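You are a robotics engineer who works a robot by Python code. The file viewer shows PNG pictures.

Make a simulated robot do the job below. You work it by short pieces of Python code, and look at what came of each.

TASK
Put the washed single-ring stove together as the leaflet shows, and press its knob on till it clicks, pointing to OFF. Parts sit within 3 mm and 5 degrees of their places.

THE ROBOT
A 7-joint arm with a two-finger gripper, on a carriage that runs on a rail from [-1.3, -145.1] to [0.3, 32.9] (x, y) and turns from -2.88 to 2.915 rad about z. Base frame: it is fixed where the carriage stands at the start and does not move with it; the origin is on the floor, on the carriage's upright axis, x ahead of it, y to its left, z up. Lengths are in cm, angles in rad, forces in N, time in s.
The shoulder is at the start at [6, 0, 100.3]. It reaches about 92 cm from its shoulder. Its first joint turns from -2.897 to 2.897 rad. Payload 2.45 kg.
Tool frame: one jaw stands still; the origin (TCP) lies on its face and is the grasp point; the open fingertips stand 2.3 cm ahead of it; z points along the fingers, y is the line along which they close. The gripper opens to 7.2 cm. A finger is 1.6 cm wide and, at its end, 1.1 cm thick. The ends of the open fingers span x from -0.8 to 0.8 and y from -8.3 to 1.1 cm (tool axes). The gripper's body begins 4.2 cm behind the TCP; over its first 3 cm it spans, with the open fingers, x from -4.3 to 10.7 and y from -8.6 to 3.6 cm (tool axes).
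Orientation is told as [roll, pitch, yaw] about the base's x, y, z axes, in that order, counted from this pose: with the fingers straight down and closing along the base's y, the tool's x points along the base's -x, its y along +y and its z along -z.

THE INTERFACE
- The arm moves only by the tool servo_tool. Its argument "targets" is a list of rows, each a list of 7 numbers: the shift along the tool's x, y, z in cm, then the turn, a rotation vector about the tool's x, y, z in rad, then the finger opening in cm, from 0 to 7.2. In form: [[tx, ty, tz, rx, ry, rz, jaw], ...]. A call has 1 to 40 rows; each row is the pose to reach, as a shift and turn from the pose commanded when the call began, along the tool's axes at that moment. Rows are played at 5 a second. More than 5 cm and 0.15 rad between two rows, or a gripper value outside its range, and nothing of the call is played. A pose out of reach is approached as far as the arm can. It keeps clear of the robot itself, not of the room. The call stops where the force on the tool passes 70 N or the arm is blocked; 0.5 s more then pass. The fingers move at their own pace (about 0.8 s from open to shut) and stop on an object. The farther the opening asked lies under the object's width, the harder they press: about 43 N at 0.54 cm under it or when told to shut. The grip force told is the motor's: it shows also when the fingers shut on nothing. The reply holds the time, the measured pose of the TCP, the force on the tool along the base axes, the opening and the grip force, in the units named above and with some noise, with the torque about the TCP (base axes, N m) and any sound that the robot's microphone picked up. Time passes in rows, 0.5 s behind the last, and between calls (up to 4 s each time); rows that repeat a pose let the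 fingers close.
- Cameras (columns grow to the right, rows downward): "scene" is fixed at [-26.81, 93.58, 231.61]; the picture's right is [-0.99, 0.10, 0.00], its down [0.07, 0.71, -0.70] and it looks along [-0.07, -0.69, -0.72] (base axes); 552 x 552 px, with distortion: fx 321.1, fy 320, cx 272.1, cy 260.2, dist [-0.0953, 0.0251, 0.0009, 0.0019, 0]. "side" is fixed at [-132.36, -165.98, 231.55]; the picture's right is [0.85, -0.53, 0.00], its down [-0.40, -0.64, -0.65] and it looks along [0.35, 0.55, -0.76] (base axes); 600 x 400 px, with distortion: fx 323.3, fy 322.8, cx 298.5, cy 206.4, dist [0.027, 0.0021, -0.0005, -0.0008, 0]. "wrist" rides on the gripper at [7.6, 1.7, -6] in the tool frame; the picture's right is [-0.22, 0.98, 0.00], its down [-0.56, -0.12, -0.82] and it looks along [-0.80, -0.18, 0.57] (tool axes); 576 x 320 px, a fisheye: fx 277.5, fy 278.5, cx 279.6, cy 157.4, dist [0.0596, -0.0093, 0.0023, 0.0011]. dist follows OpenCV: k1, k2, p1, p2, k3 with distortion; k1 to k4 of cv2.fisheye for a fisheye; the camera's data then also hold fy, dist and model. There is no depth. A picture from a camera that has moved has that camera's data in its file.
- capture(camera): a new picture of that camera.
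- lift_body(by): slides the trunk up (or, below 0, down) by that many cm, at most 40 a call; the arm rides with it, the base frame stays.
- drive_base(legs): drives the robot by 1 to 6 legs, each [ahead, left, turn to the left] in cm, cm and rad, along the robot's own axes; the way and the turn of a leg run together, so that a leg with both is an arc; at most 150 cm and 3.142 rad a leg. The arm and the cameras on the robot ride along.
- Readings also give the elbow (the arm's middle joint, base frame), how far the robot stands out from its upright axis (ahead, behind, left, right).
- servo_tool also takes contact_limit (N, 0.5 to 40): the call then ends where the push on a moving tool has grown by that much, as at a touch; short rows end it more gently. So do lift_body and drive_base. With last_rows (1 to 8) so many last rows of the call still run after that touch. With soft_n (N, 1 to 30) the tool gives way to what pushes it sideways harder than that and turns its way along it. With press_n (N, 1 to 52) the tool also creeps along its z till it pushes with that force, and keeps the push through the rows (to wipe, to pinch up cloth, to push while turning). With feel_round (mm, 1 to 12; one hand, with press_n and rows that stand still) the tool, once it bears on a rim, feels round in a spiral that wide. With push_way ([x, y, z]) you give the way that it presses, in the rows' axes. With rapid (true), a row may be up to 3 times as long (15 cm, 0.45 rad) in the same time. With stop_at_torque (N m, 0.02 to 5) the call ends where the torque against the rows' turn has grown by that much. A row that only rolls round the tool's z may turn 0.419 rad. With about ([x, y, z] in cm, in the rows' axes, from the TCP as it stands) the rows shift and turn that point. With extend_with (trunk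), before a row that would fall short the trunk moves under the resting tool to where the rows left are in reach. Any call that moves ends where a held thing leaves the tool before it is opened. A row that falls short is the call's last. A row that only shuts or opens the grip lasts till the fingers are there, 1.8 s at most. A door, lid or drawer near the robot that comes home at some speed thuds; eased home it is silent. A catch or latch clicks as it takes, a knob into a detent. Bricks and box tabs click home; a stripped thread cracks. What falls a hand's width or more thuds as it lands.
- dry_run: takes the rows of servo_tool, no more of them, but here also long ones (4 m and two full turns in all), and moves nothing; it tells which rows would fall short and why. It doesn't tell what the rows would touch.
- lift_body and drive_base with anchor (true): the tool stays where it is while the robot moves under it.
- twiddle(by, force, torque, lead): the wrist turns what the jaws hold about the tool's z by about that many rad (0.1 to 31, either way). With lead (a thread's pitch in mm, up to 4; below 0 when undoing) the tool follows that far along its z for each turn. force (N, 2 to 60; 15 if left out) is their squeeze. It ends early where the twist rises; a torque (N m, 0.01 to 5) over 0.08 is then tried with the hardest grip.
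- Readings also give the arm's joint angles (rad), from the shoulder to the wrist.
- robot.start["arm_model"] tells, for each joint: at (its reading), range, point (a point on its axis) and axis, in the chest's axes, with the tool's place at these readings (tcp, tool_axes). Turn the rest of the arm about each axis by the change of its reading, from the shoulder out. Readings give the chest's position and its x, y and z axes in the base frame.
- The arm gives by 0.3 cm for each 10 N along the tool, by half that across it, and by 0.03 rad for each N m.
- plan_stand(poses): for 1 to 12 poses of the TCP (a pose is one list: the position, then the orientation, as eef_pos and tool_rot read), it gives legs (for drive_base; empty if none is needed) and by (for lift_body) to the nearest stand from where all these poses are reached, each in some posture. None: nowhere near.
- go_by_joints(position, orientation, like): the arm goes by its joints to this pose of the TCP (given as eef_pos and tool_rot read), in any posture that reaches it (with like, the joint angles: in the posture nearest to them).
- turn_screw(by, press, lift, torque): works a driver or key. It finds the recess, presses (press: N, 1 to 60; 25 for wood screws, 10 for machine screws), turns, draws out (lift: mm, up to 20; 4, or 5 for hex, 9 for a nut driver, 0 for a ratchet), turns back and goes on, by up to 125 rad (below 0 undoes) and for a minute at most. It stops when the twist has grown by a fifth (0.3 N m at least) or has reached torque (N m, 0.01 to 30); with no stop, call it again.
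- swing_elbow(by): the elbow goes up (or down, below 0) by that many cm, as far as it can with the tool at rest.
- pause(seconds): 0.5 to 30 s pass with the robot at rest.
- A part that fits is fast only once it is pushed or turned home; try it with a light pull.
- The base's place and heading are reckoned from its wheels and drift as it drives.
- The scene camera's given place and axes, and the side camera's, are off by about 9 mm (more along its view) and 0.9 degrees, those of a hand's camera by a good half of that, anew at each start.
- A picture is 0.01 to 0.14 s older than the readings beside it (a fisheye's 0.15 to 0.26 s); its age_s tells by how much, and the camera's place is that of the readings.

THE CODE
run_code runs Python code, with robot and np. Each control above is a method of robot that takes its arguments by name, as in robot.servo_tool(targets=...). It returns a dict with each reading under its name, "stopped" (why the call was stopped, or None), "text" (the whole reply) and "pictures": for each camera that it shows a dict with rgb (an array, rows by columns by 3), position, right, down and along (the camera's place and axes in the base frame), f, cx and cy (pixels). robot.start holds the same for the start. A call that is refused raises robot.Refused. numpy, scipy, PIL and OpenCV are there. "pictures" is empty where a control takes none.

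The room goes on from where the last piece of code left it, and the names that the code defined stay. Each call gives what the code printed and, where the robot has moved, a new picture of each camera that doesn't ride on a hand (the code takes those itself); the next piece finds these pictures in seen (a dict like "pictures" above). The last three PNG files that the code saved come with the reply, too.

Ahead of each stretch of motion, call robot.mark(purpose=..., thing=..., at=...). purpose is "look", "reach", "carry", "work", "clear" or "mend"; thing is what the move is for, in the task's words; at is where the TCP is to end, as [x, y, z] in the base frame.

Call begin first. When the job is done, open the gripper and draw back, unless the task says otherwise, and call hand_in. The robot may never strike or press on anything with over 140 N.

Request:
begin()

```text
The code runs in /workdir/runs/start0.
time_s: 0.0
eef_pos: [10.18, -40.74, 110.99]
tool_rot: [0.0, 0.0, -0.002]
ft_force: [-0.9, -0.2, -0.3]
moment: [0.01, 0.02, -0.01]
width: 7.2
grasp_force: 0.0
joint angles: [0.955, 0.188, -0.599, 1.862, -0.257, 1.328, -1.969]
elbow: [10.56, -9.98, 139.5]
trunk travel left (down, up): [-48.6, 10.4]
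robot x, y, heading: [-0.06, 0.36, -0.004]
stands out: [21.9, 22.8, 54.0, 166.2]
chest position: [0.02, 0.01, 100.35]
chest axes: [[1.0, 0.0, 0.0], [0.0, 1.0, 0.0], [0.0, 0.0, 1.0]]
at 0 s; pictures: scene, side
```

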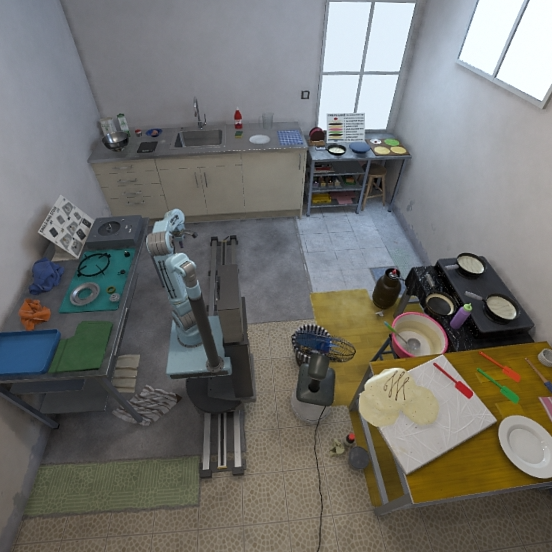

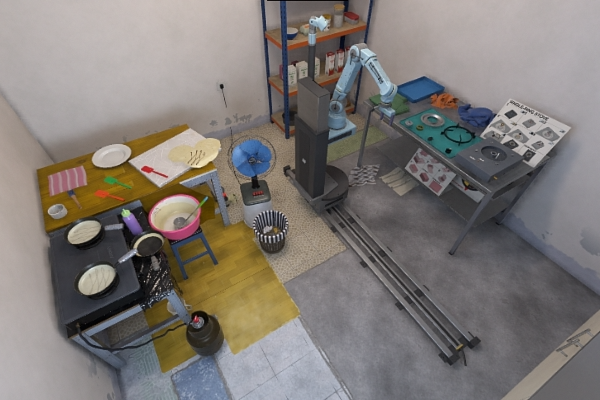

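```python
from PIL import Image
import cv2, json
print({k:(v if k not in('pictures','text') else None) for k,v in robot.start.items()})
P=robot.start['pictures']
def crop(rgb,box,s,name):
    im=Image.fromarray(rgb).crop(box); im=im.resize((int(im.width*s),int(im.height*s)),Image.BICUBIC); im.save(name)
crop(P['scene']['rgb'],(0,180,200,380),5,'a.png')
crop(P['side']['rgb'],(380,70,590,210),5,'b.png')
w=robot.capture(camera='wrist')
print(w['text']); 
pw=w['pictures']['wrist']; print({k:v for k,v in pw.items() if k!='rgb'})
crop(pw['rgb'],(0,0,576,320),2,'c.png')
```

```text
{'stopped': None, 'text': None, 'time_s': 0.0, 'eef_pos': [10.18, -40.74, 110.99], 'tool_rot': [0.0, 0.0, -0.002], 'ft_force': [-0.9, -0.2, -0.3], 'moment': [0.01, 0.02, -0.01], 'width': 7.2, 'grasp_force': 0.0, 'joint angles': [0.955, 0.188, -0.599, 1.862, -0.257, 1.328, -1.969], 'elbow': [10.56, -9.98, 139.5], 'trunk travel left (down, up)': [-48.6, 10.4], 'robot x, y, heading': [-0.06, 0.36, -0.004], 'stands out': [21.9, 22.8, 54.0, 166.2], 'chest position': [0.02, 0.01, 100.35], 'chest axes': [[1.0, 0.0, 0.0], [0.0, 1.0, 0.0], [0.0, 0.0, 1.0]], 'pictures': None, 'arm_model': {'at': [0.95452, 0.18832, -0.599, 1.86227, -0.25587, 1.3282, -1.96908], 'range': [[-2.86234, 2.86234], [-1.46608, 2.05949], [-2.56563, 2.56563], [0.03491, 2.56563], [-2.86234, 2.86234], [-2.86234, 2.86234], [-3.00197, 3.00197]], 'point': [[6.0, 0.0, -16.84], [6.0, 0.0, 0.0], [7.32, -1.86, 11.96], [10.42, -9.98, 39.28], [10.6, -20.99, 38.25], [10.1, -40.88, 28.76], [10.1, -40.88, 21.76]], 'axis': [[0.0, 0.0, -1.0], [0.8161, 0.578, 0.0], [0.1082, -0.1528, 0.9823], [0.9941, 0.0253, -0.1056], [-0.0227, -0.9024, -0.4303], [0.7982, -0.3359, -0.5001], [0.0, 0.0, -1.0]], 'slides': [False, False, False, False, False, False, False], 'tcp':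 [10.1, -40.88, 10.6], 'tool_axes': [[-1.0, 0.0001, 0.0], [0.0001, 1.0, 0.0], [0.0, 0.0, -1.0]]}}
taken
{'position': array([  2.39, -39.35, 116.88]), 'right': array([ 2.180e-01,  9.759e-01, -1.000e-04]), 'down': array([ 0.5611, -0.1252,  0.8183]), 'along': array([ 0.7986, -0.1784, -0.5748]), 'f': 277.5, 'cx': 279.6, 'cy': 157.4, 'fy': 278.5, 'dist': array([ 0.0596, -0.0093,  0.0023,  0.0011]), 'model': 'fisheye', 'age_s': 0.212}
at 0 s; pictures: a.png, b.png, c.png
```

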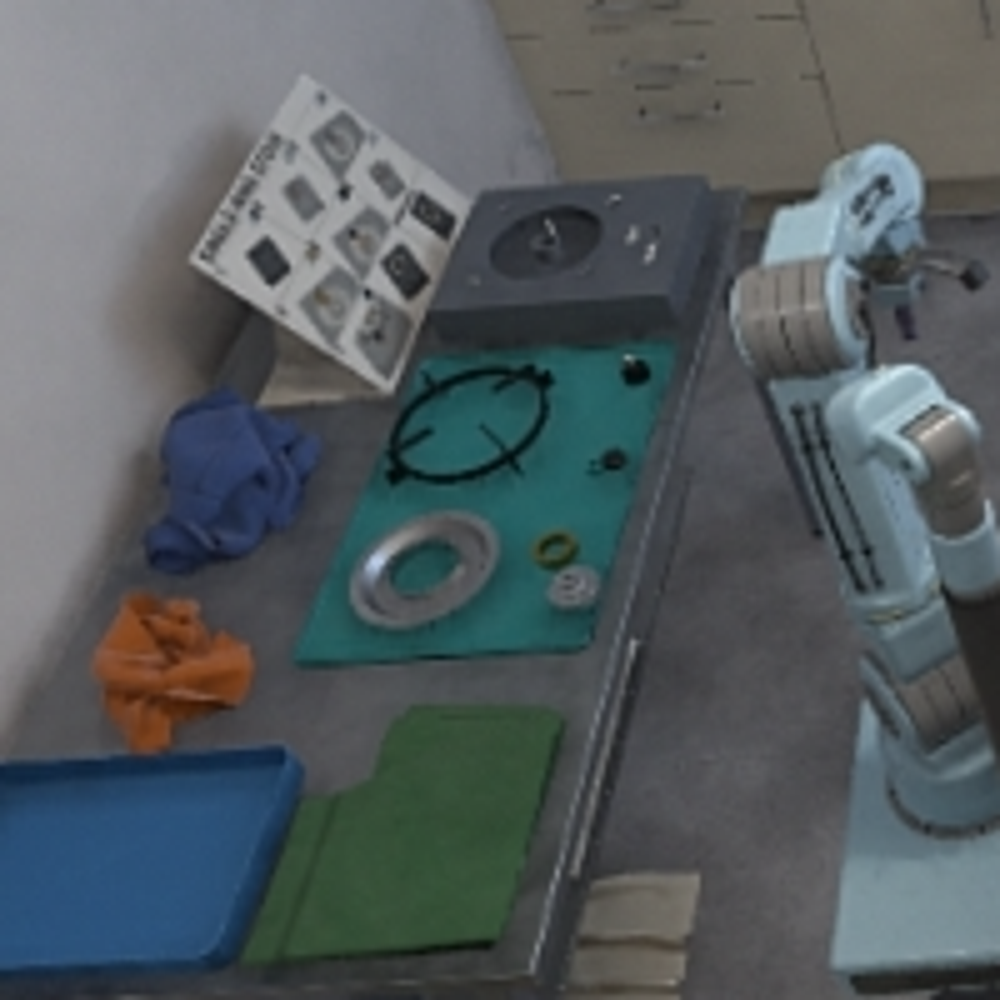

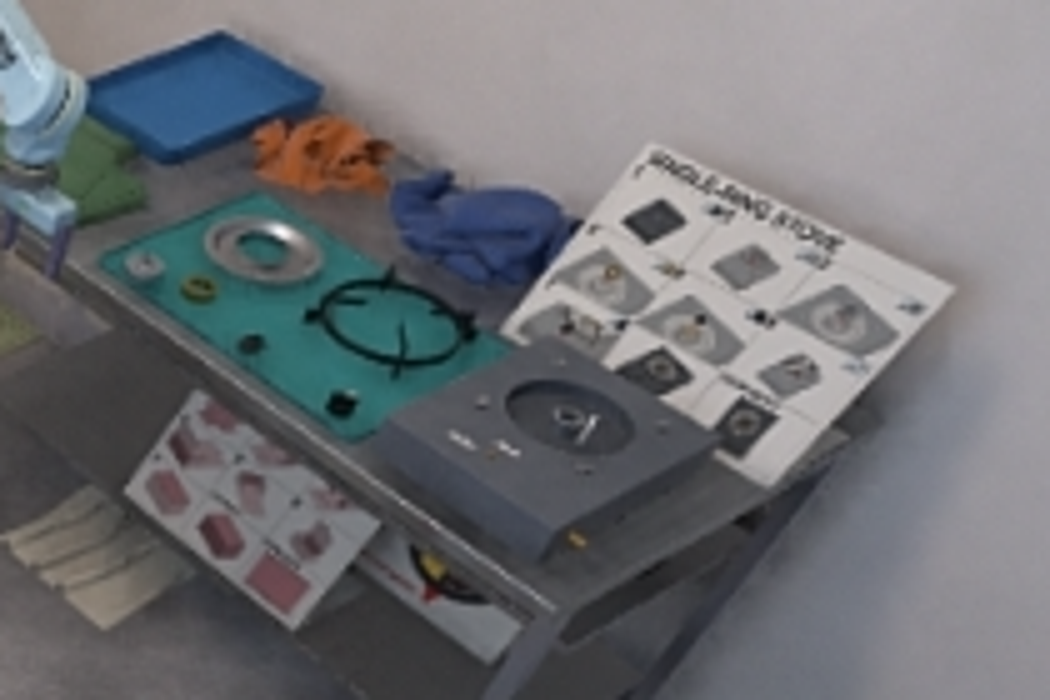

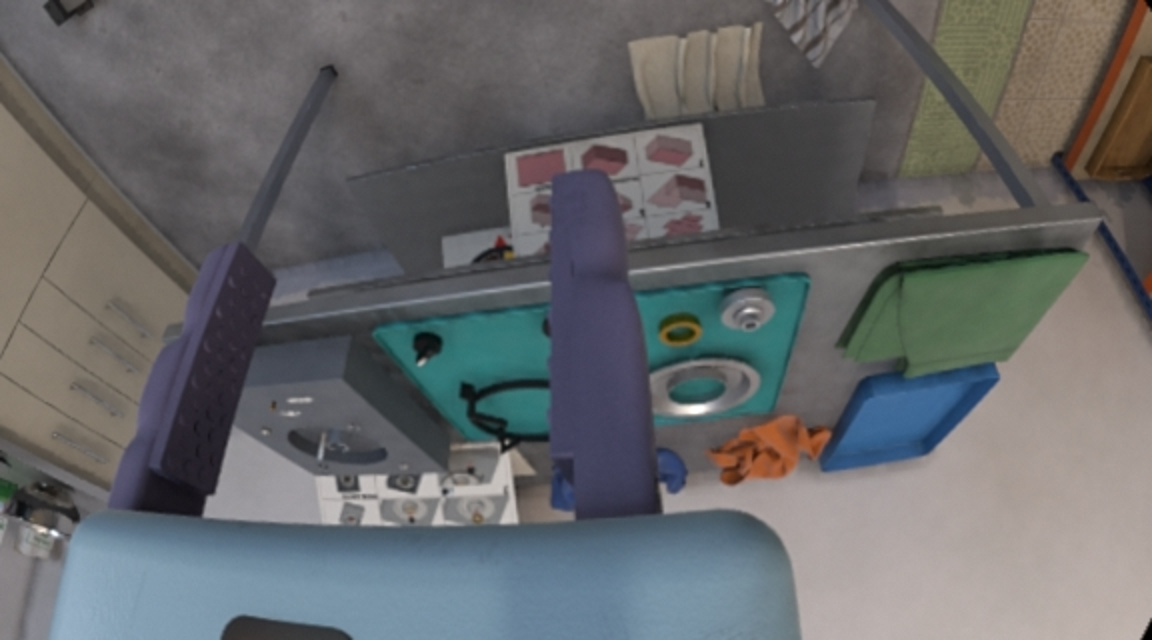

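```python
from scipy.spatial.transform import Rotation as Rot
from scipy.optimize import least_squares
print({k:v for k,v in P['scene'].items() if k!='rgb'})
print({k:v for k,v in P['side'].items() if k!='rgb'})
def camK(c): return np.array([[c['f'],0,c['cx']],[0,c.get('fy',c['f']),c['cy']],[0,0,1.]])
def camR(c):
    M=np.array([c['right'],c['down'],c['along']],float); u,_,v=np.linalg.svd(M); return u@v
def ray(c,uv):
    uv=np.array(uv,float).reshape(-1,1,2)
    if c.get('model')=='fisheye':
        x=(uv[:,0,0]-c['cx'])/c['f']; y=(uv[:,0,1]-c['cy'])/c['fy']; td=np.hypot(x,y); k=c['dist']; t=td.copy()
        for _ in range(20):
            f=t*(1+k[0]*t**2+k[1]*t**4+k[2]*t**6+k[3]*t**8)-td
            t-=f/(1+3*k[0]*t**2+5*k[1]*t**4+7*k[2]*t**6+9*k[3]*t**8)
        s=np.sin(t)/np.maximum(td,1e-9); d=np.c_[x*s,y*s,np.cos(t)]
    else:
        n=cv2.undistortPoints(uv,camK(c),np.array(c['dist'],float))[:,0]; d=np.c_[n,np.ones(len(n))]
    d=d@camR(c); return d/np.linalg.norm(d,axis=1)[:,None]
def proj(c,X):
    X=np.array(X,float).reshape(-1,3); q=(X-np.array(c['position']))@camR(c).T
    if c.get('model')=='fisheye':
        r=np.hypot(q[:,0],q[:,1]); t=np.arctan2(r,q[:,2]); k=c['dist']; td=t*(1+k[0]*t**2+k[1]*t**4+k[2]*t**6+k[3]*t**8)
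        s=td/np.maximum(r,1e-9); return np.c_[c['cx']+c['f']*q[:,0]*s,c['cy']+c['fy']*q[:,1]*s]
    x=q[:,0]/q[:,2]; y=q[:,1]/q[:,2]; k1,k2,p1,p2,k3=c['dist']; r2=x*x+y*y; g=1+k1*r2+k2*r2**2+k3*r2**3
    return np.c_[c['cx']+c['f']*(x*g+2*p1*x*y+p2*(r2+2*x*x)),c['cy']+c['fy']*(y*g+p1*(r2+2*y*y)+2*p2*x*y)]
def onz(c,uv,z):
    d=ray(c,uv); p=np.array(c['position']); return p+d*((z-p[2])/d[:,2])[:,None]
def tri(obs):
    A=np.zeros((3,3));b=np.zeros(3)
    for c,uv in obs:
        d=ray(c,uv)[0];M=np.eye(3)-np.outer(d,d);A+=M;b+=M@np.array(c['position'])
    X=np.linalg.solve(A,b); return X.round(2),[np.round(proj(c,X)[0]-uv,1) for c,uv in obs]
sc,sd=P['scene'],P['side']
S=lambda x,y:(x/5-.5,180+y/5-.5); D=lambda x,y:(380+x/5-.5,70+y/5-.5); W=lambda x,y:(x/2-.5,y/2-.5)
for n,a,b,c in [('ring',(555,548),(199,288),(680,330)),('burner',(573,586),(145,266),(747,312)),('knob',(635,372),(342,404),(427,346)),('tray',(424,570),(264,250),(702,388)),('matc',(590,648),(98,262),(808,274)),('spindle',(641,243),(490,453),(297,408)),('well',(546,242),(570,418),(337,445))]:
    print(n,tri([(sc,S(*a)),(sd,D(*b)),(pw,W(*c))]))
for n,a,b in [('cap',(614,460),(251,343)),('grate',(470,424),(393,322)),('lfTL',(190,263),(648,142)),('lfTR',(305,73),(957,288)),('tabcorner',(745,190),(560,612))]:
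    print(n,tri([(sc,S(*a)),(sd,D(*b))]))
def avg(cam,n=8):
    ps=[robot.capture(camera=cam)['pictures'][cam] for _ in range(n)]
    c=dict(ps[-1]); c['rgb']=np.mean([p['rgb'] for p in ps],0).round().astype(np.uint8)
    for k in('position','right','down','along'): c[k]=np.mean([p[k] for p in ps],0)
    return c
sdA=avg('side'); scA=avg('scene'); w0=avg('wrist')
crop(sdA['rgb'],(470,90,580,180),9,'a.png')
crop(scA['rgb'],(30,185,150,275),9,'b.png')
print(robot.capture(camera='wrist'))
```

```text
{'position': array([-26.81,  93.58, 231.61]), 'right': array([-0.995,  0.1  ,  0.   ]), 'down': array([ 0.0716,  0.7126, -0.6979]), 'along': array([-0.0698, -0.6944, -0.7162]), 'f': 321.1, 'cx': 272.1, 'cy': 260.2, 'fy': 320.0, 'dist': array([-0.0953,  0.0251,  0.0009,  0.0019,  0.    ]), 'model': 'radial', 'age_s': 0.08}
{'position': array([-132.36, -165.98,  231.55]), 'right': array([ 0.8463, -0.5327,  0.    ]), 'down': array([-0.4041, -0.642 , -0.6515]), 'along': array([ 0.3471,  0.5514, -0.7586]), 'f': 323.3, 'cx': 298.5, 'cy': 206.4, 'fy': 322.8, 'dist': array([ 0.027 ,  0.0021, -0.0005, -0.0008,  0.    ]), 'model': 'radial', 'age_s': 0.094}
ring (array([ 59.85, -37.38,  80.43]), [array([1. , 0.9]), array([ 0.4, -0.2]), array([-0.4,  1.8])])
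burner (array([ 55.27, -29.83,  81.95]), [array([1. , 0.9]), array([ 0.4, -0.4]), array([-1. ,  1.4])])
knob (array([ 56.47, -68.54,  80.43]), [array([0.9, 0.5]), array([ 0.6, -0. ]), array([0.9, 1.4])])
tray (array([ 76.02, -35.2 ,  80.35]), [array([0.6, 1.1]), array([ 0.1, -0.4]), array([-1.9,  1.4])])
matc (array([ 52.71, -22.55,  79.43]), [array([0.5, 0.6]), array([ 0. , -0.4]), array([-1.7,  0.7])])
spindle (array([ 58.59, -89.4 ,  86.1 ]), [array([0.5, 0.6]), array([ 0.9, -0.7]), array([-0.4, -0.4])])
well (array([ 72.53, -91.  ,  86.37]), [array([0.9, 0.5]), array([0.7, 0. ]), array([0.9, 1.4])])
cap (array([ 55.71, -51.71,  80.96]), [array([0.5, 0.3]), array([ 0.5, -0.3])])
grate (array([ 76.86, -59.83,  81.4 ]), [array([0.5, 0.4]), array([ 0.5, -0.4])])
lfTL (array([106.31, -67.99, 105.63]), [array([0.6, 0.5]), array([ 0.6, -0.5])])
lfTR (array([ 107.12, -110.49,  105.84]), [array([0.3, 0.3]), array([ 0.5, -0.4])])
tabcorner (array([  49.41, -110.57,   78.68]), [array([0.2, 0.2]), array([ 0.3, -0.2])])
{'stopped': None, 'text': 'taken', 'taken': '', 'pictures': {'wrist': {'position': array([  2.39, -39.35, 116.88]), 'right': array([ 2.180e-01,  9.759e-01, -1.000e-04]), 'down': array([ 0.5611, -0.1252,  0.8183]), 'along': array([ 0.7986, -0.1784, -0.5748]), 'f': 277.5, 'cx': 279.6, 'cy': 157.4, 'fy': 278.5, 'dist': array([ 0.0596, -0.0093,  0.0023,  0.0011]), 'model': 'fisheye', 'age_s': 0.212, 'rgb': array([[[ 91,  91,  95],
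        [ 94,  94,  97],
        [ 95,  94,  97],
        ...,
        [ 19,   0,   0],
        [  4,   0,   0],
        [  0,   0,   0]],

       [[ 91,  89,  93],
        [ 93,  92,  95],
        [ 94,  93,  96],
        ...,
        [ 42,  14,   4],
        [  6,   0,   0],
        [  2,   0,   0]],

       [[ 91,  90,  93],
        [ 93,  92,  95],
        [ 93,  92,  96],
        ...,
        [ 58,  24,  10],
        [ 18,   0,   0],
        [  4,   0,   0]],

       ...,

       [[124, 120, 124],
        [125, 121, 124],
        [124, 121, 123],
        ...,
        [  0,   0,   0],
        [  0,   0,   0],
        [  0,   0,   0]],

       [[126, 121, 125],
        [124, 120, 124],
        [125, 121, 124],
        ...,
        [  0,   0,   0],
        [  0,   0,   0],
        [  0,   1,   1]],

       [[124, 119, 124],
        [125, 121, 125],
        [125, 122, 125],
        ...,
        [  1,   0,   0],
        [  0,   0,   0],
        [  0,   0,   0]]], shape=(320, 576, 3), dtype=uint8)}}}
at 0 s; pictures: a.png, b.png
```

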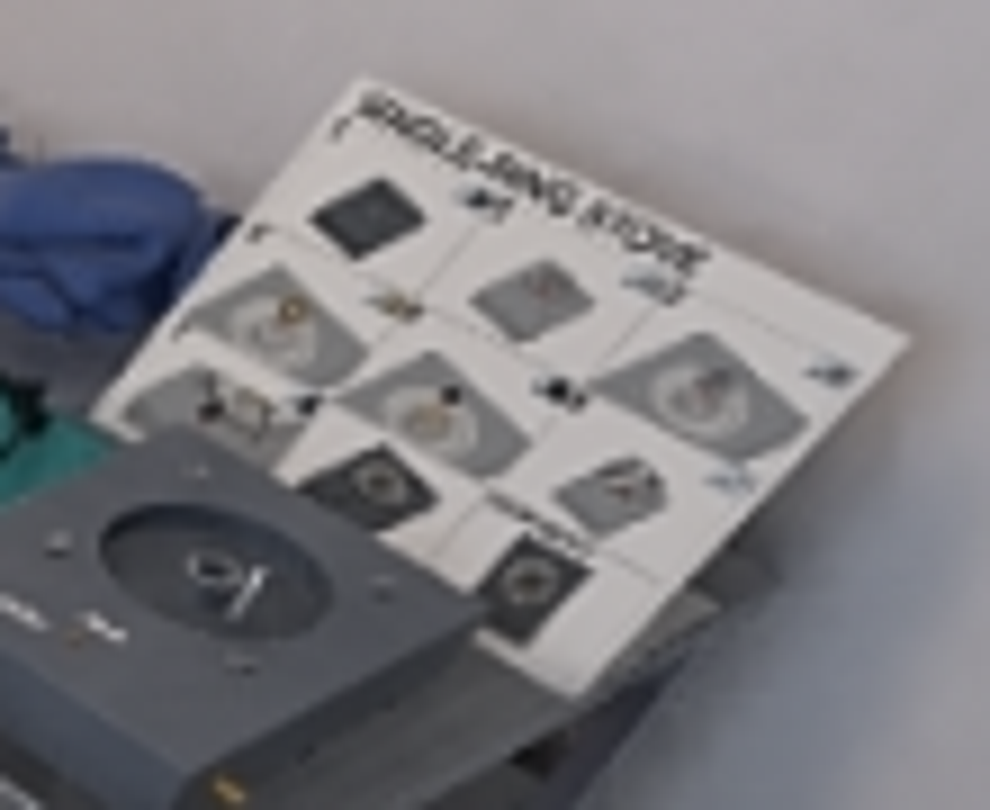

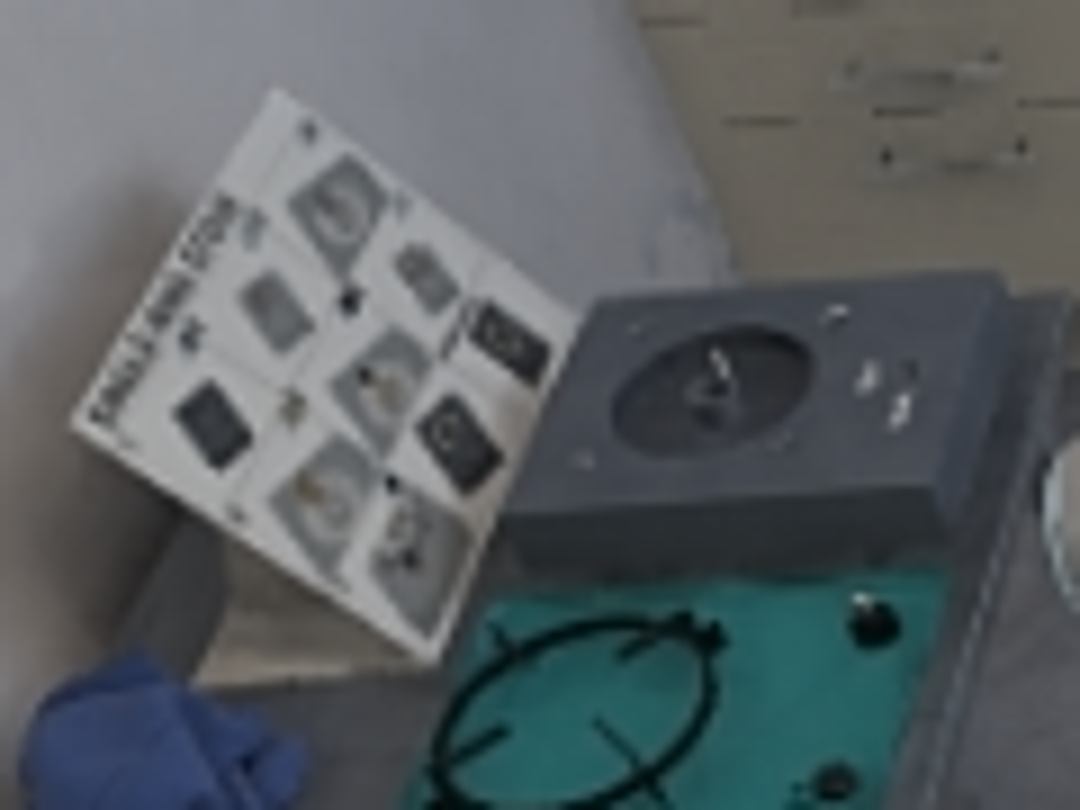

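```python
AM=robot.start['arm_model']
def fk(q,full=False):
    T=np.eye(4); pts=[]
    for i in range(7):
        a=np.array(AM['axis'][i]);a=a/np.linalg.norm(a);p=np.array(AM['point'][i]);R=Rot.from_rotvec(a*(q[i]-AM['at'][i])).as_matrix()
        pts.append((T@np.r_[p,1])[:3])
        M=np.eye(4);M[:3,:3]=R;M[:3,3]=p-R@p;T=T@M
    tcp=(T@np.r_[AM['tcp'],1])[:3];Rt=T[:3,:3]@np.array(AM['tool_axes']).T
    return (tcp,Rt,np.array(pts)) if full else (tcp,Rt)
for q4 in (0.035,0.1,0.2,0.3,0.4,0.5,0.6,0.8,1.0):
    q=list(AM['at']);q[3]=q4;pts=fk(q,True)[2];print(q4,np.linalg.norm(pts[5]-pts[1]).round(2))
for poses in ([[72.5,-91,87,0,0,0],[68,-37,81,0,0,0],[55,-30,81,0,0,0],[72.5,-91,95,0,0,0]],[[72.5,-91,87,0,0,0],[76,-44,81,0,0,0],[77,-60,81,0,0,0]]):
    print(robot.plan_stand(poses=poses)['text'])
def rect(c,o,ex,ey,w,h,s,name=None):
    o,ex,ey=map(lambda a:np.array(a,float),(o,ex,ey))
    U,V=np.meshgrid((np.arange(int(w*s))+.5)/s,(np.arange(int(h*s))+.5)/s)
    X=o+U[...,None]*ex+V[...,None]*ey; uv=proj(c,X.reshape(-1,3)).reshape(*U.shape,2).astype(np.float32)
    im=cv2.remap(c['rgb'],uv[...,0],uv[...,1],cv2.INTER_CUBIC)
    if name: Image.fromarray(im).save(name)
    return im
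print(tri([(sc,S(388,392)),(pw,W(510,442))]))
Image.fromarray(w0['rgb'][::-1,::-1]).crop((160,50,470,200)).resize((1240,600),Image.BICUBIC).save('a.png')
```

```text
0.035 73.13
0.1 73.3
0.2 73.41
0.3 73.34
0.4 73.09
0.5 72.66
0.6 72.05
0.8 70.3
1.0 67.85
legs: None
by: None
legs: None
by: None
(array([ 92.3 , -69.15,  79.15]), [array([0.2, 0.9]), array([-1.1,  1.5])])
at 0 s; pictures: scene, side, a.png
```

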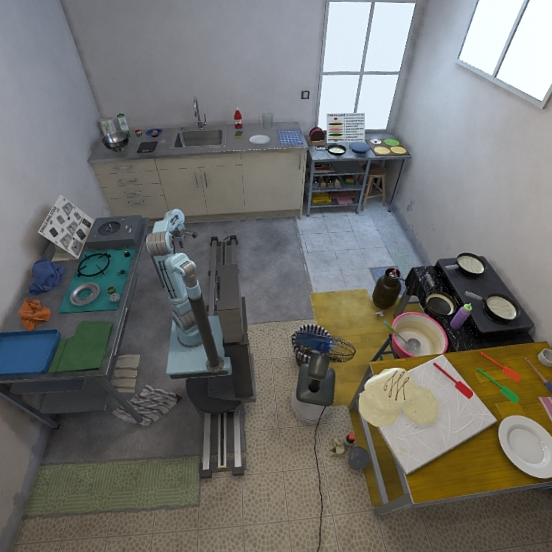

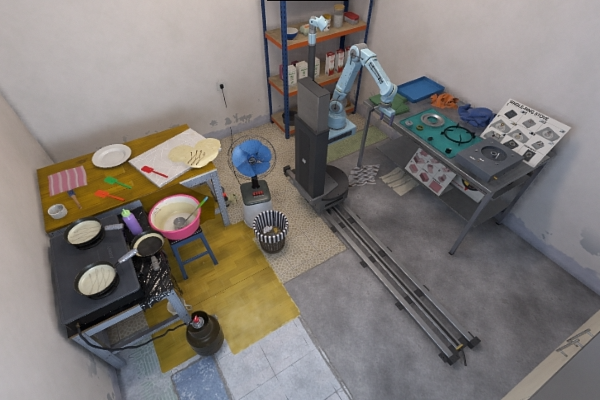

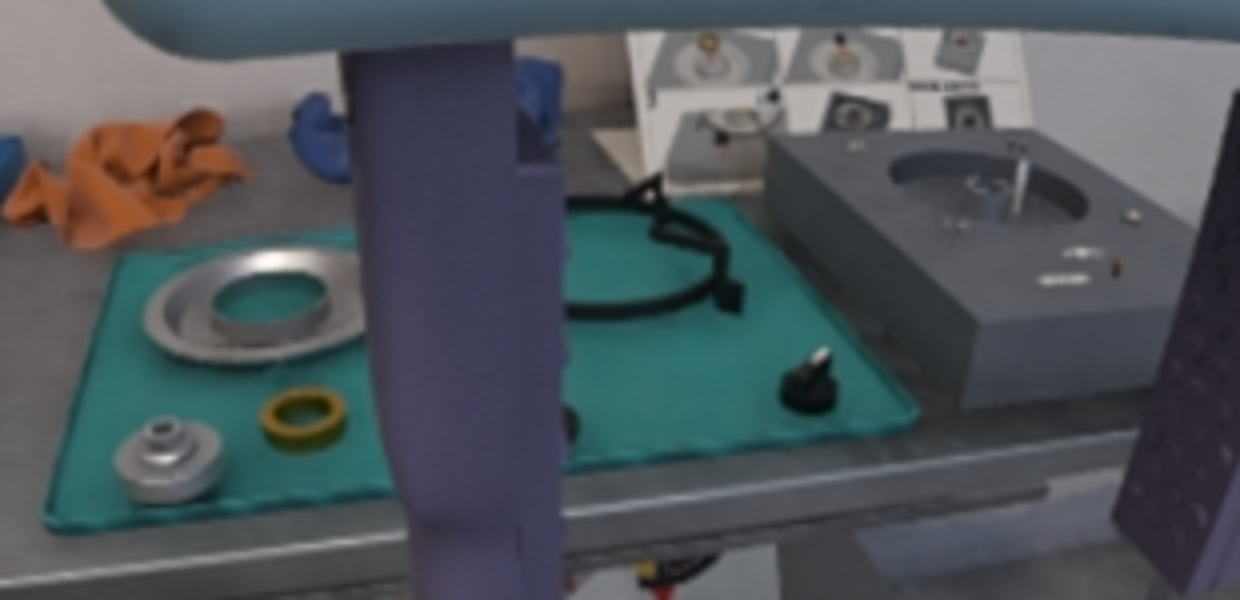

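```python
for poses in ([[72.5,-91,87,0,0,0]],[[72.5,-91,95,0,0,0]],[[68,-37,81,0,0,0]],[[72,-35,81,0,0,0]],[[76,-35,81,0,0,0]],[[72.5,-91,87,0,0,0],[55,-30,81,0,0,0]],[[72.5,-91,87,0,0,0],[55,-30,81,0,0,0],[60,-37,81,0,0,0],[72.5,-91,95,0,0,0]],[[68.5,-91,87,0,0,1.57],[72,-35,81,0,0,1.57]],[[65,-91,87,0,0,1.57],[68,-35,81,0,0,1.57]]):
    print(poses,robot.plan_stand(poses=poses)['text'].replace('\n',' '))
R0=np.diag([-1.,1,-1])
def Rof(rpy): return Rot.from_euler('xyz',rpy).as_matrix()@R0
for x in (70,72,74,76,77,78,79):
    d=R0.T@(np.array([x,0,87])-np.array(robot.start['eef_pos']))
    print(x,robot.dry_run(targets=[[*d,0,0,0,7.2]])['text'])
```

```text
[[72.5, -91, 87, 0, 0, 0]] legs: [[-0.73, -82.96, 0.0]] by: 0.0
[[72.5, -91, 95, 0, 0, 0]] legs: [[-0.73, -82.96, 0.0]] by: 10.0
[[68, -37, 81, 0, 0, 0]] legs: [[-0.26, -28.94, 0.0]] by: 0.0
[[72, -35, 81, 0, 0, 0]] legs: [[-0.26, -28.94, 0.0]] by: 0.0
[[76, -35, 81, 0, 0, 0]] legs: None by: None
[[72.5, -91, 87, 0, 0, 0], [55, -30, 81, 0, 0, 0]] legs: [[-0.66, -74.99, 0.0]] by: 0.0
[[72.5, -91, 87, 0, 0, 0], [55, -30, 81, 0, 0, 0], [60, -37, 81, 0, 0, 0], [72.5, -91, 95, 0, 0, 0]] legs: [[-0.66, -74.99, 0.0]] by: 10.0
[[68.5, -91, 87, 0, 0, 1.57], [72, -35, 81, 0, 0, 1.57]] legs: None by: None
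[[65, -91, 87, 0, 0, 1.57], [68, -35, 81, 0, 0, 1.57]] legs: [[-0.52, -58.93, 0.0]] by: 0.0
70 every row is in reach
72 every row is in reach
74 every row is in reach
76 every row is in reach
77 every row is in reach
78 every row is in reach
79 every row is in reach
at 0 s; pictures: scene, side
```

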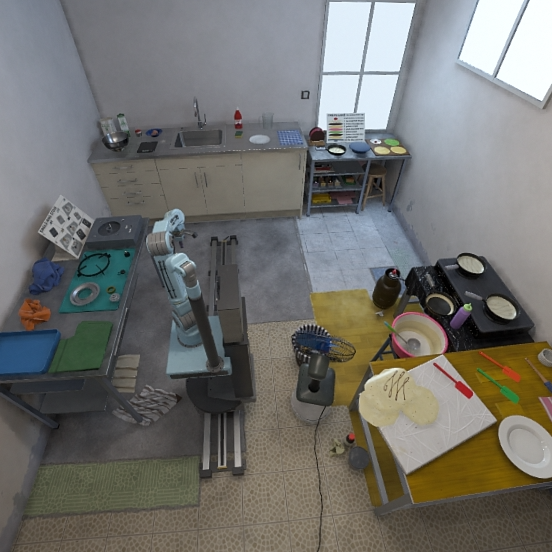

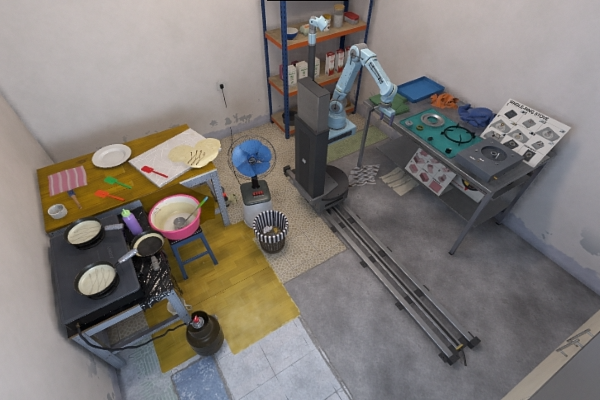

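```python
from scipy.spatial.transform import Slerp
from scipy.interpolate import CubicSpline, PchipInterpolator
last=dict(robot.start); LOG=[]
def upd(r,show=True):
    global last
    last=r; LOG.append({k:v for k,v in r.items() if k!='pictures'})
    if show:
        skip=('elbow','trunk','stands','chest axes')
        print(' | '.join(l for l in r['text'].split('\n') if not l.startswith(skip)))
    return r
def cur(): return np.array(last['eef_pos'],float),Rof(last['tool_rot'])
def plan(wps,v=3.5,w=0.12,start=None,jaw0=None,ease=True,blend=0.3):
    """wps: list of (pos,rpy or R,jaw). Rounded polyline, eased ends."""
    p0,Rs=start if start else cur()
    ps=[p0]+[np.array(a[0],float) for a in wps]
    Rr=[Rs]+[(a[1] if np.ndim(a[1])==2 else Rof(a[1])) for a in wps]
    js=[jaw0 if jaw0 is not None else JAW[0]]+[a[2] for a in wps]
    L=[max(np.linalg.norm(ps[i+1]-ps[i])/v,Rot.from_matrix(Rr[i].T@Rr[i+1]).magnitude()/w,1e-3) for i in range(len(wps))]
    s=np.r_[0,np.cumsum(L)]; T=s[-1]
    rv=np.array([Rot.from_matrix(Rs.T@R).as_rotvec() for R in Rr])
    Y=np.c_[(np.array(ps)-p0)@Rs,rv,js]
    def lin(t): return np.array([np.interp(t,s,Y[:,k]) for k in range(7)])
    def f(t):
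        for i in range(1,len(s)-1):
            b=blend*min(L[i-1],L[i])
            if abs(t-s[i])<b:
                u=(t-s[i]+b)/(2*b); return (1-u)**2*lin(s[i]-b)+2*u*(1-u)*Y[i]+u*u*lin(s[i]+b)
        return lin(t)
    n=int(np.ceil(T))+(2 if ease and T>1.5 else 0)
    sp=np.ones(n)
    if ease and T>1.5:
        sp=np.minimum(1,np.minimum(np.arange(n)+1,n-np.arange(n))/3.)
    ts=np.cumsum(sp)/sp.sum()*T
    rows=[[float(x) for x in f(t)] for t in ts]
    for r in rows: r[6]=float(np.clip(r[6],0,7.2))
    return rows
JAW=[7.2]
def go(wps,v=3.5,w=0.12,dry=True,blend=0.3,**kw):
    rows=plan(wps,v,w,blend=blend)
    if dry:
        t=robot.dry_run(targets=rows)['text']
        if 'every row is in reach' not in t: print('DRY',t); return None
    r=upd(robot.servo_tool(targets=rows,**kw)); JAW[0]=rows[-1][6]; return r
PICS={}
def snap(name,n=6):
    c=avg('wrist',n); c['eef']=np.array(last['eef_pos']); c['rot']=np.array(last['tool_rot']); c['q']=last['joint angles']; PICS[name]=c; return c
def show(c,name,s=2,box=None,flip=True):
    a=c['rgb']
    if box: a=a[box[1]:box[3],box[0]:box[2]]
    if flip: a=a[::-1,::-1]
    Image.fromarray(a).resize((a.shape[1]*s,a.shape[0]*s),Image.BICUBIC).save(name)
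snap('start')
robot.mark(purpose='look',thing='leaflet and stove',at=[68,-86,102])
upd(robot.drive_base(legs=[[-0.52,-59,0]]))
go([([52,-86,104],[0,0,0],7.2)],v=4.5)
c=snap('s1'); print(c['position'],c['right'],c['along']); show(c,'a.png')
```

```text
time_s: 3.3 | eef_pos: [10.17, -99.27, 110.85] | tool_rot: [0.001, 0.001, 0.014] | ft_force: [0.4, 0.5, -0.7] | moment: [0.03, 0.03, -0.03] | width: 7.2 | grasp_force: 0.0 | joint angles: [0.955, 0.188, -0.599, 1.862, -0.257, 1.328, -1.969] | robot x, y, heading: [-0.5, -58.41, 0.008] | chest position: [-0.39, -58.46, 100.26]
time_s: 6.1 | eef_pos: [51.85, -85.97, 104.09] | tool_rot: [0.0, 0.003, 0.003] | ft_force: [-1.0, -0.6, -0.1] | moment: [-0.04, -0.01, 0.0] | width: 7.2 | grasp_force: 0.1 | joint angles: [0.349, 0.536, -0.302, 1.524, -0.199, 1.309, -1.044] | joints allow a turn about the tool's z of: [5.76, -2.269] | robot x, y, heading: [-0.51, -58.38, 0.008] | chest position: [-0.43, -58.41, 100.26]
[ 44.27 -84.39 110.05] [2.160e-01 9.764e-01 5.000e-04] [ 0.7982 -0.1763 -0.576 ]
at 6 s; pictures: scene, side, a.png
```

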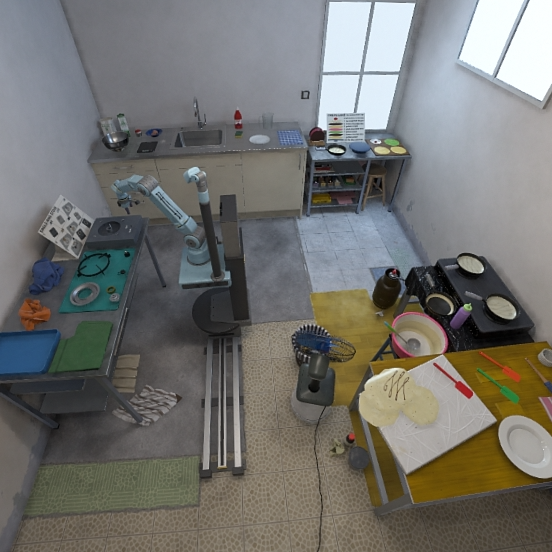

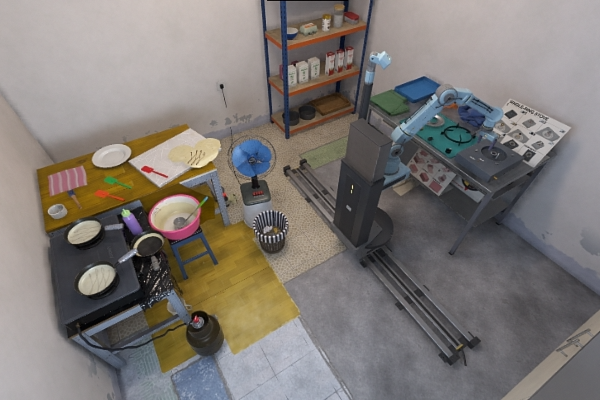

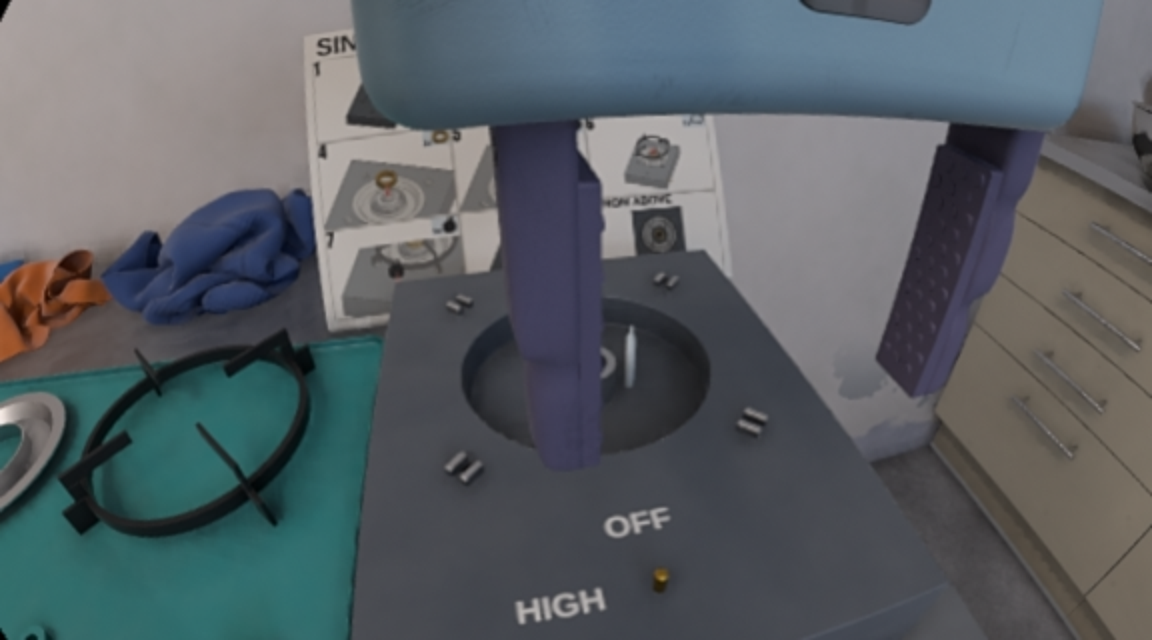

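```python
go([([61,-83.5,100],[0,0,0],7.2)])
c=snap('s2'); show(c,'a.png')
go([([76,-83,102],[0,-0.32,0],7.2)])
c=snap('s3'); show(c,'b.png')
o=np.array([106.3,-68,105.6]); ex=np.array([0.02,-1,0]); ey=np.array([-14,-0.3,-26.5]); ey/=np.linalg.norm(ey)
rect(c,o-ex-ey*1.5,ex,ey,45,33,28,'c.png');
```

```text
time_s: 7.5 | eef_pos: [61.29, -83.55, 100.06] | tool_rot: [-0.002, -0.006, -0.005] | ft_force: [-0.6, 0.1, -0.2] | moment: [0.01, 0.01, 0.01] | width: 7.2 | grasp_force: 0.2 | joint angles: [0.29, 0.744, -0.271, 1.26, -0.188, 1.368, -0.941] | joints allow a turn about the tool's z of: [5.411, -2.443] | robot x, y, heading: [-0.51, -58.38, 0.008] | chest position: [-0.38, -58.41, 100.43]
time_s: 9.3 | eef_pos: [75.96, -83.02, 102.04] | tool_rot: [0.0, -0.318, -0.001] | ft_force: [0.9, -0.1, 0.4] | moment: [0.0, -0.03, -0.06] | width: 7.2 | grasp_force: 0.0 | joint angles: [0.321, 1.026, -0.199, 0.639, -0.096, 1.419, -0.864] | joints allow a turn about the tool's z of: [4.189, -2.269] | robot x, y, heading: [-0.51, -58.37, 0.008] | chest position: [-0.39, -58.41, 100.43]
at 9 s; pictures: scene, side, a.png, b.png, c.png
```

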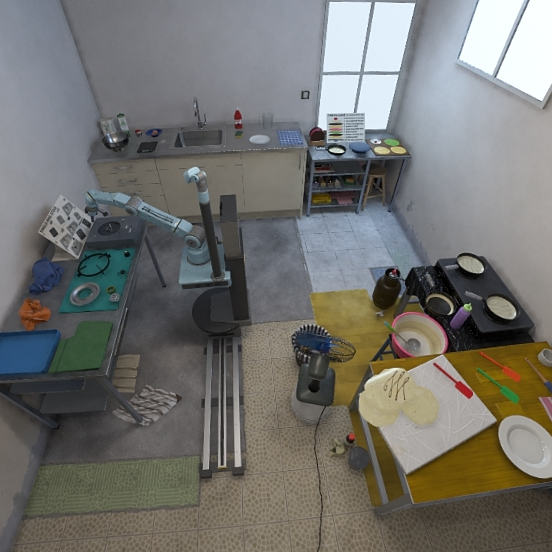

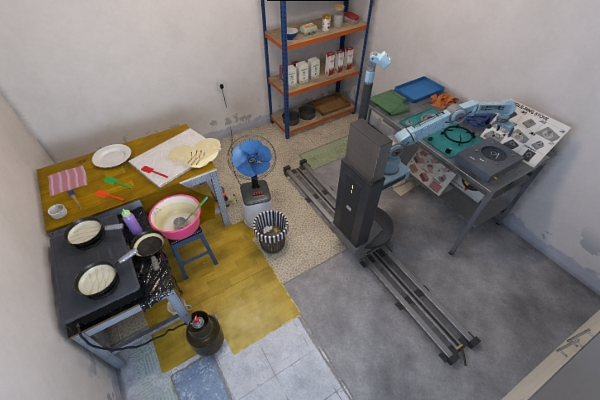

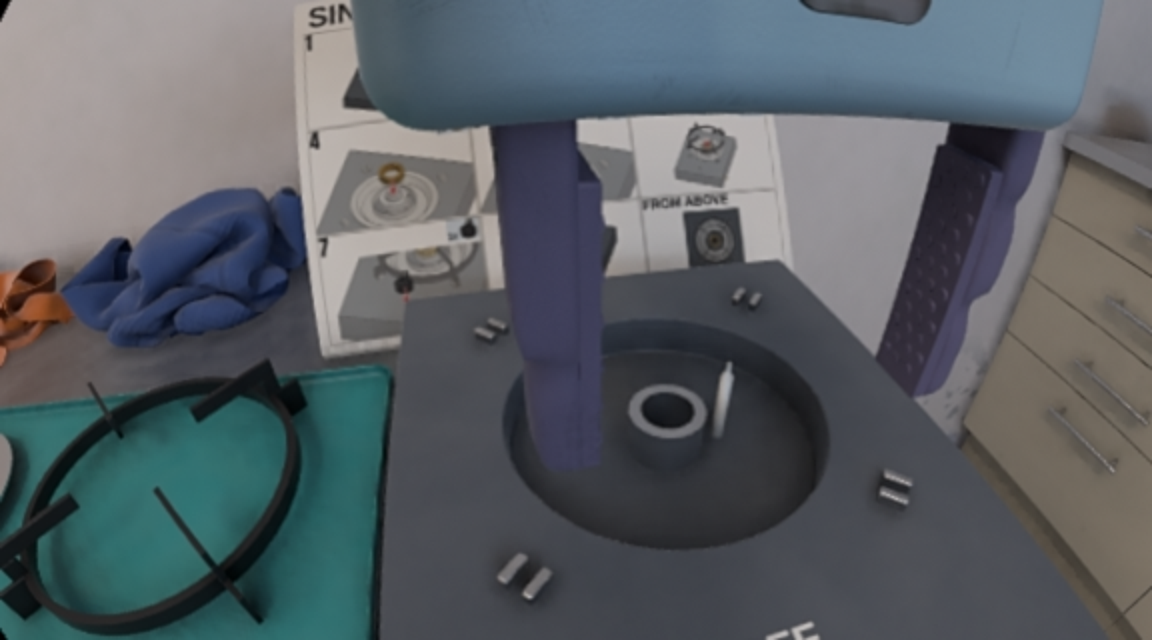

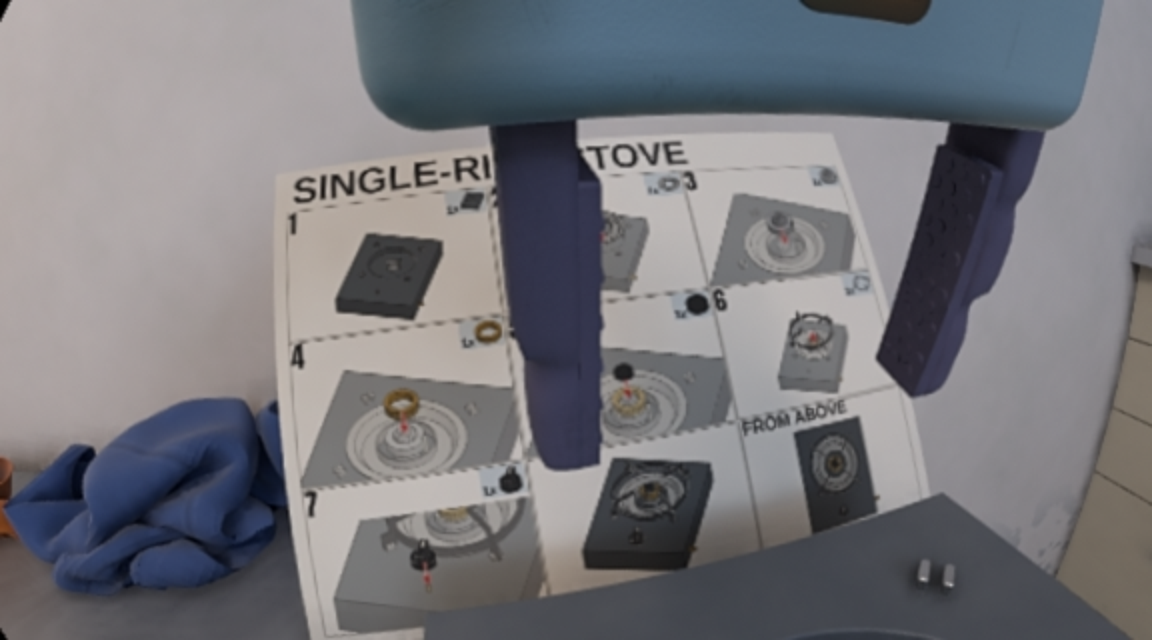

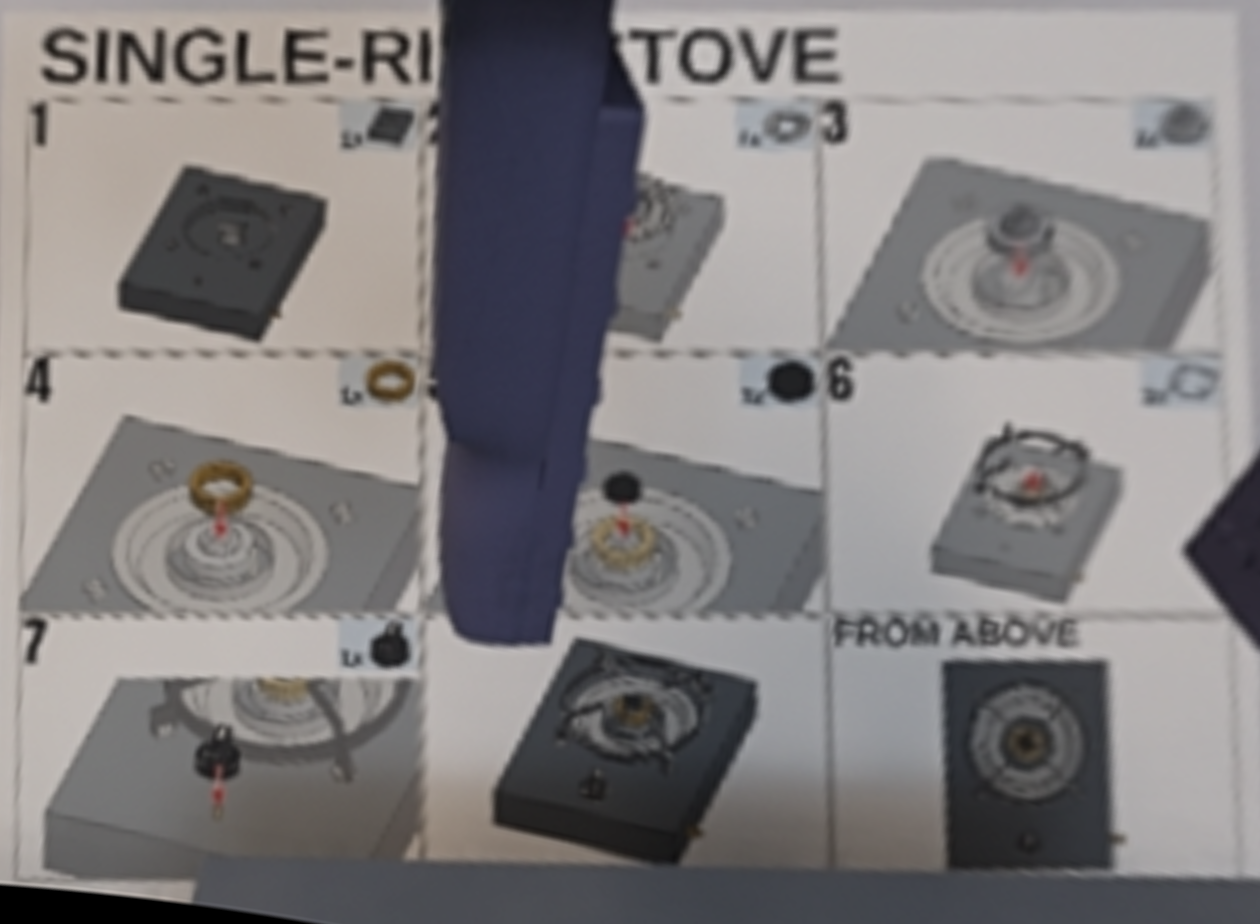

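```python
c=snap('s3',24)
a=rect(c,o+ex*28+ey*2,ex,ey,15,10,50); b=rect(c,o+ex*0+ey*11,ex,ey,15,10,50); d=rect(c,o+ex*0+ey*20.5,ex,ey,15,10,50); e=rect(c,o+ex*28+ey*20.5,ex,ey,15,10,50)
Image.fromarray(np.vstack([np.hstack([a,b]),np.hstack([d,e])])).save('a.png')
show(PICS['s2'],'b.png',5,(110,0,350,190))
show(PICS['s1'],'c.png',5,(170,0,380,200))
for k in PICS: print(k,PICS[k]['position'],PICS[k]['eef'],Rof(PICS[k]['rot']).T@(PICS[k]['position']-PICS[k]['eef']))
```

```text
start [  2.39 -39.35 116.88] [ 10.18 -40.74 110.99] [ 7.79276442  1.37441723 -5.89      ]
s1 [ 44.27 -84.39 110.05] [ 51.85 -85.97 104.09] [ 7.59307178  1.60273286 -5.93724754]
s2 [ 53.42 -81.77 106.05] [ 61.29 -83.55 100.06] [ 7.84271999  1.72855011 -6.04063389]
s3 [ 66.65 -81.36 105.25] [ 75.96 -83.02 102.04] [ 7.84113109  1.65068917 -5.96051076]
at 9 s; pictures: a.png, b.png, c.png
```

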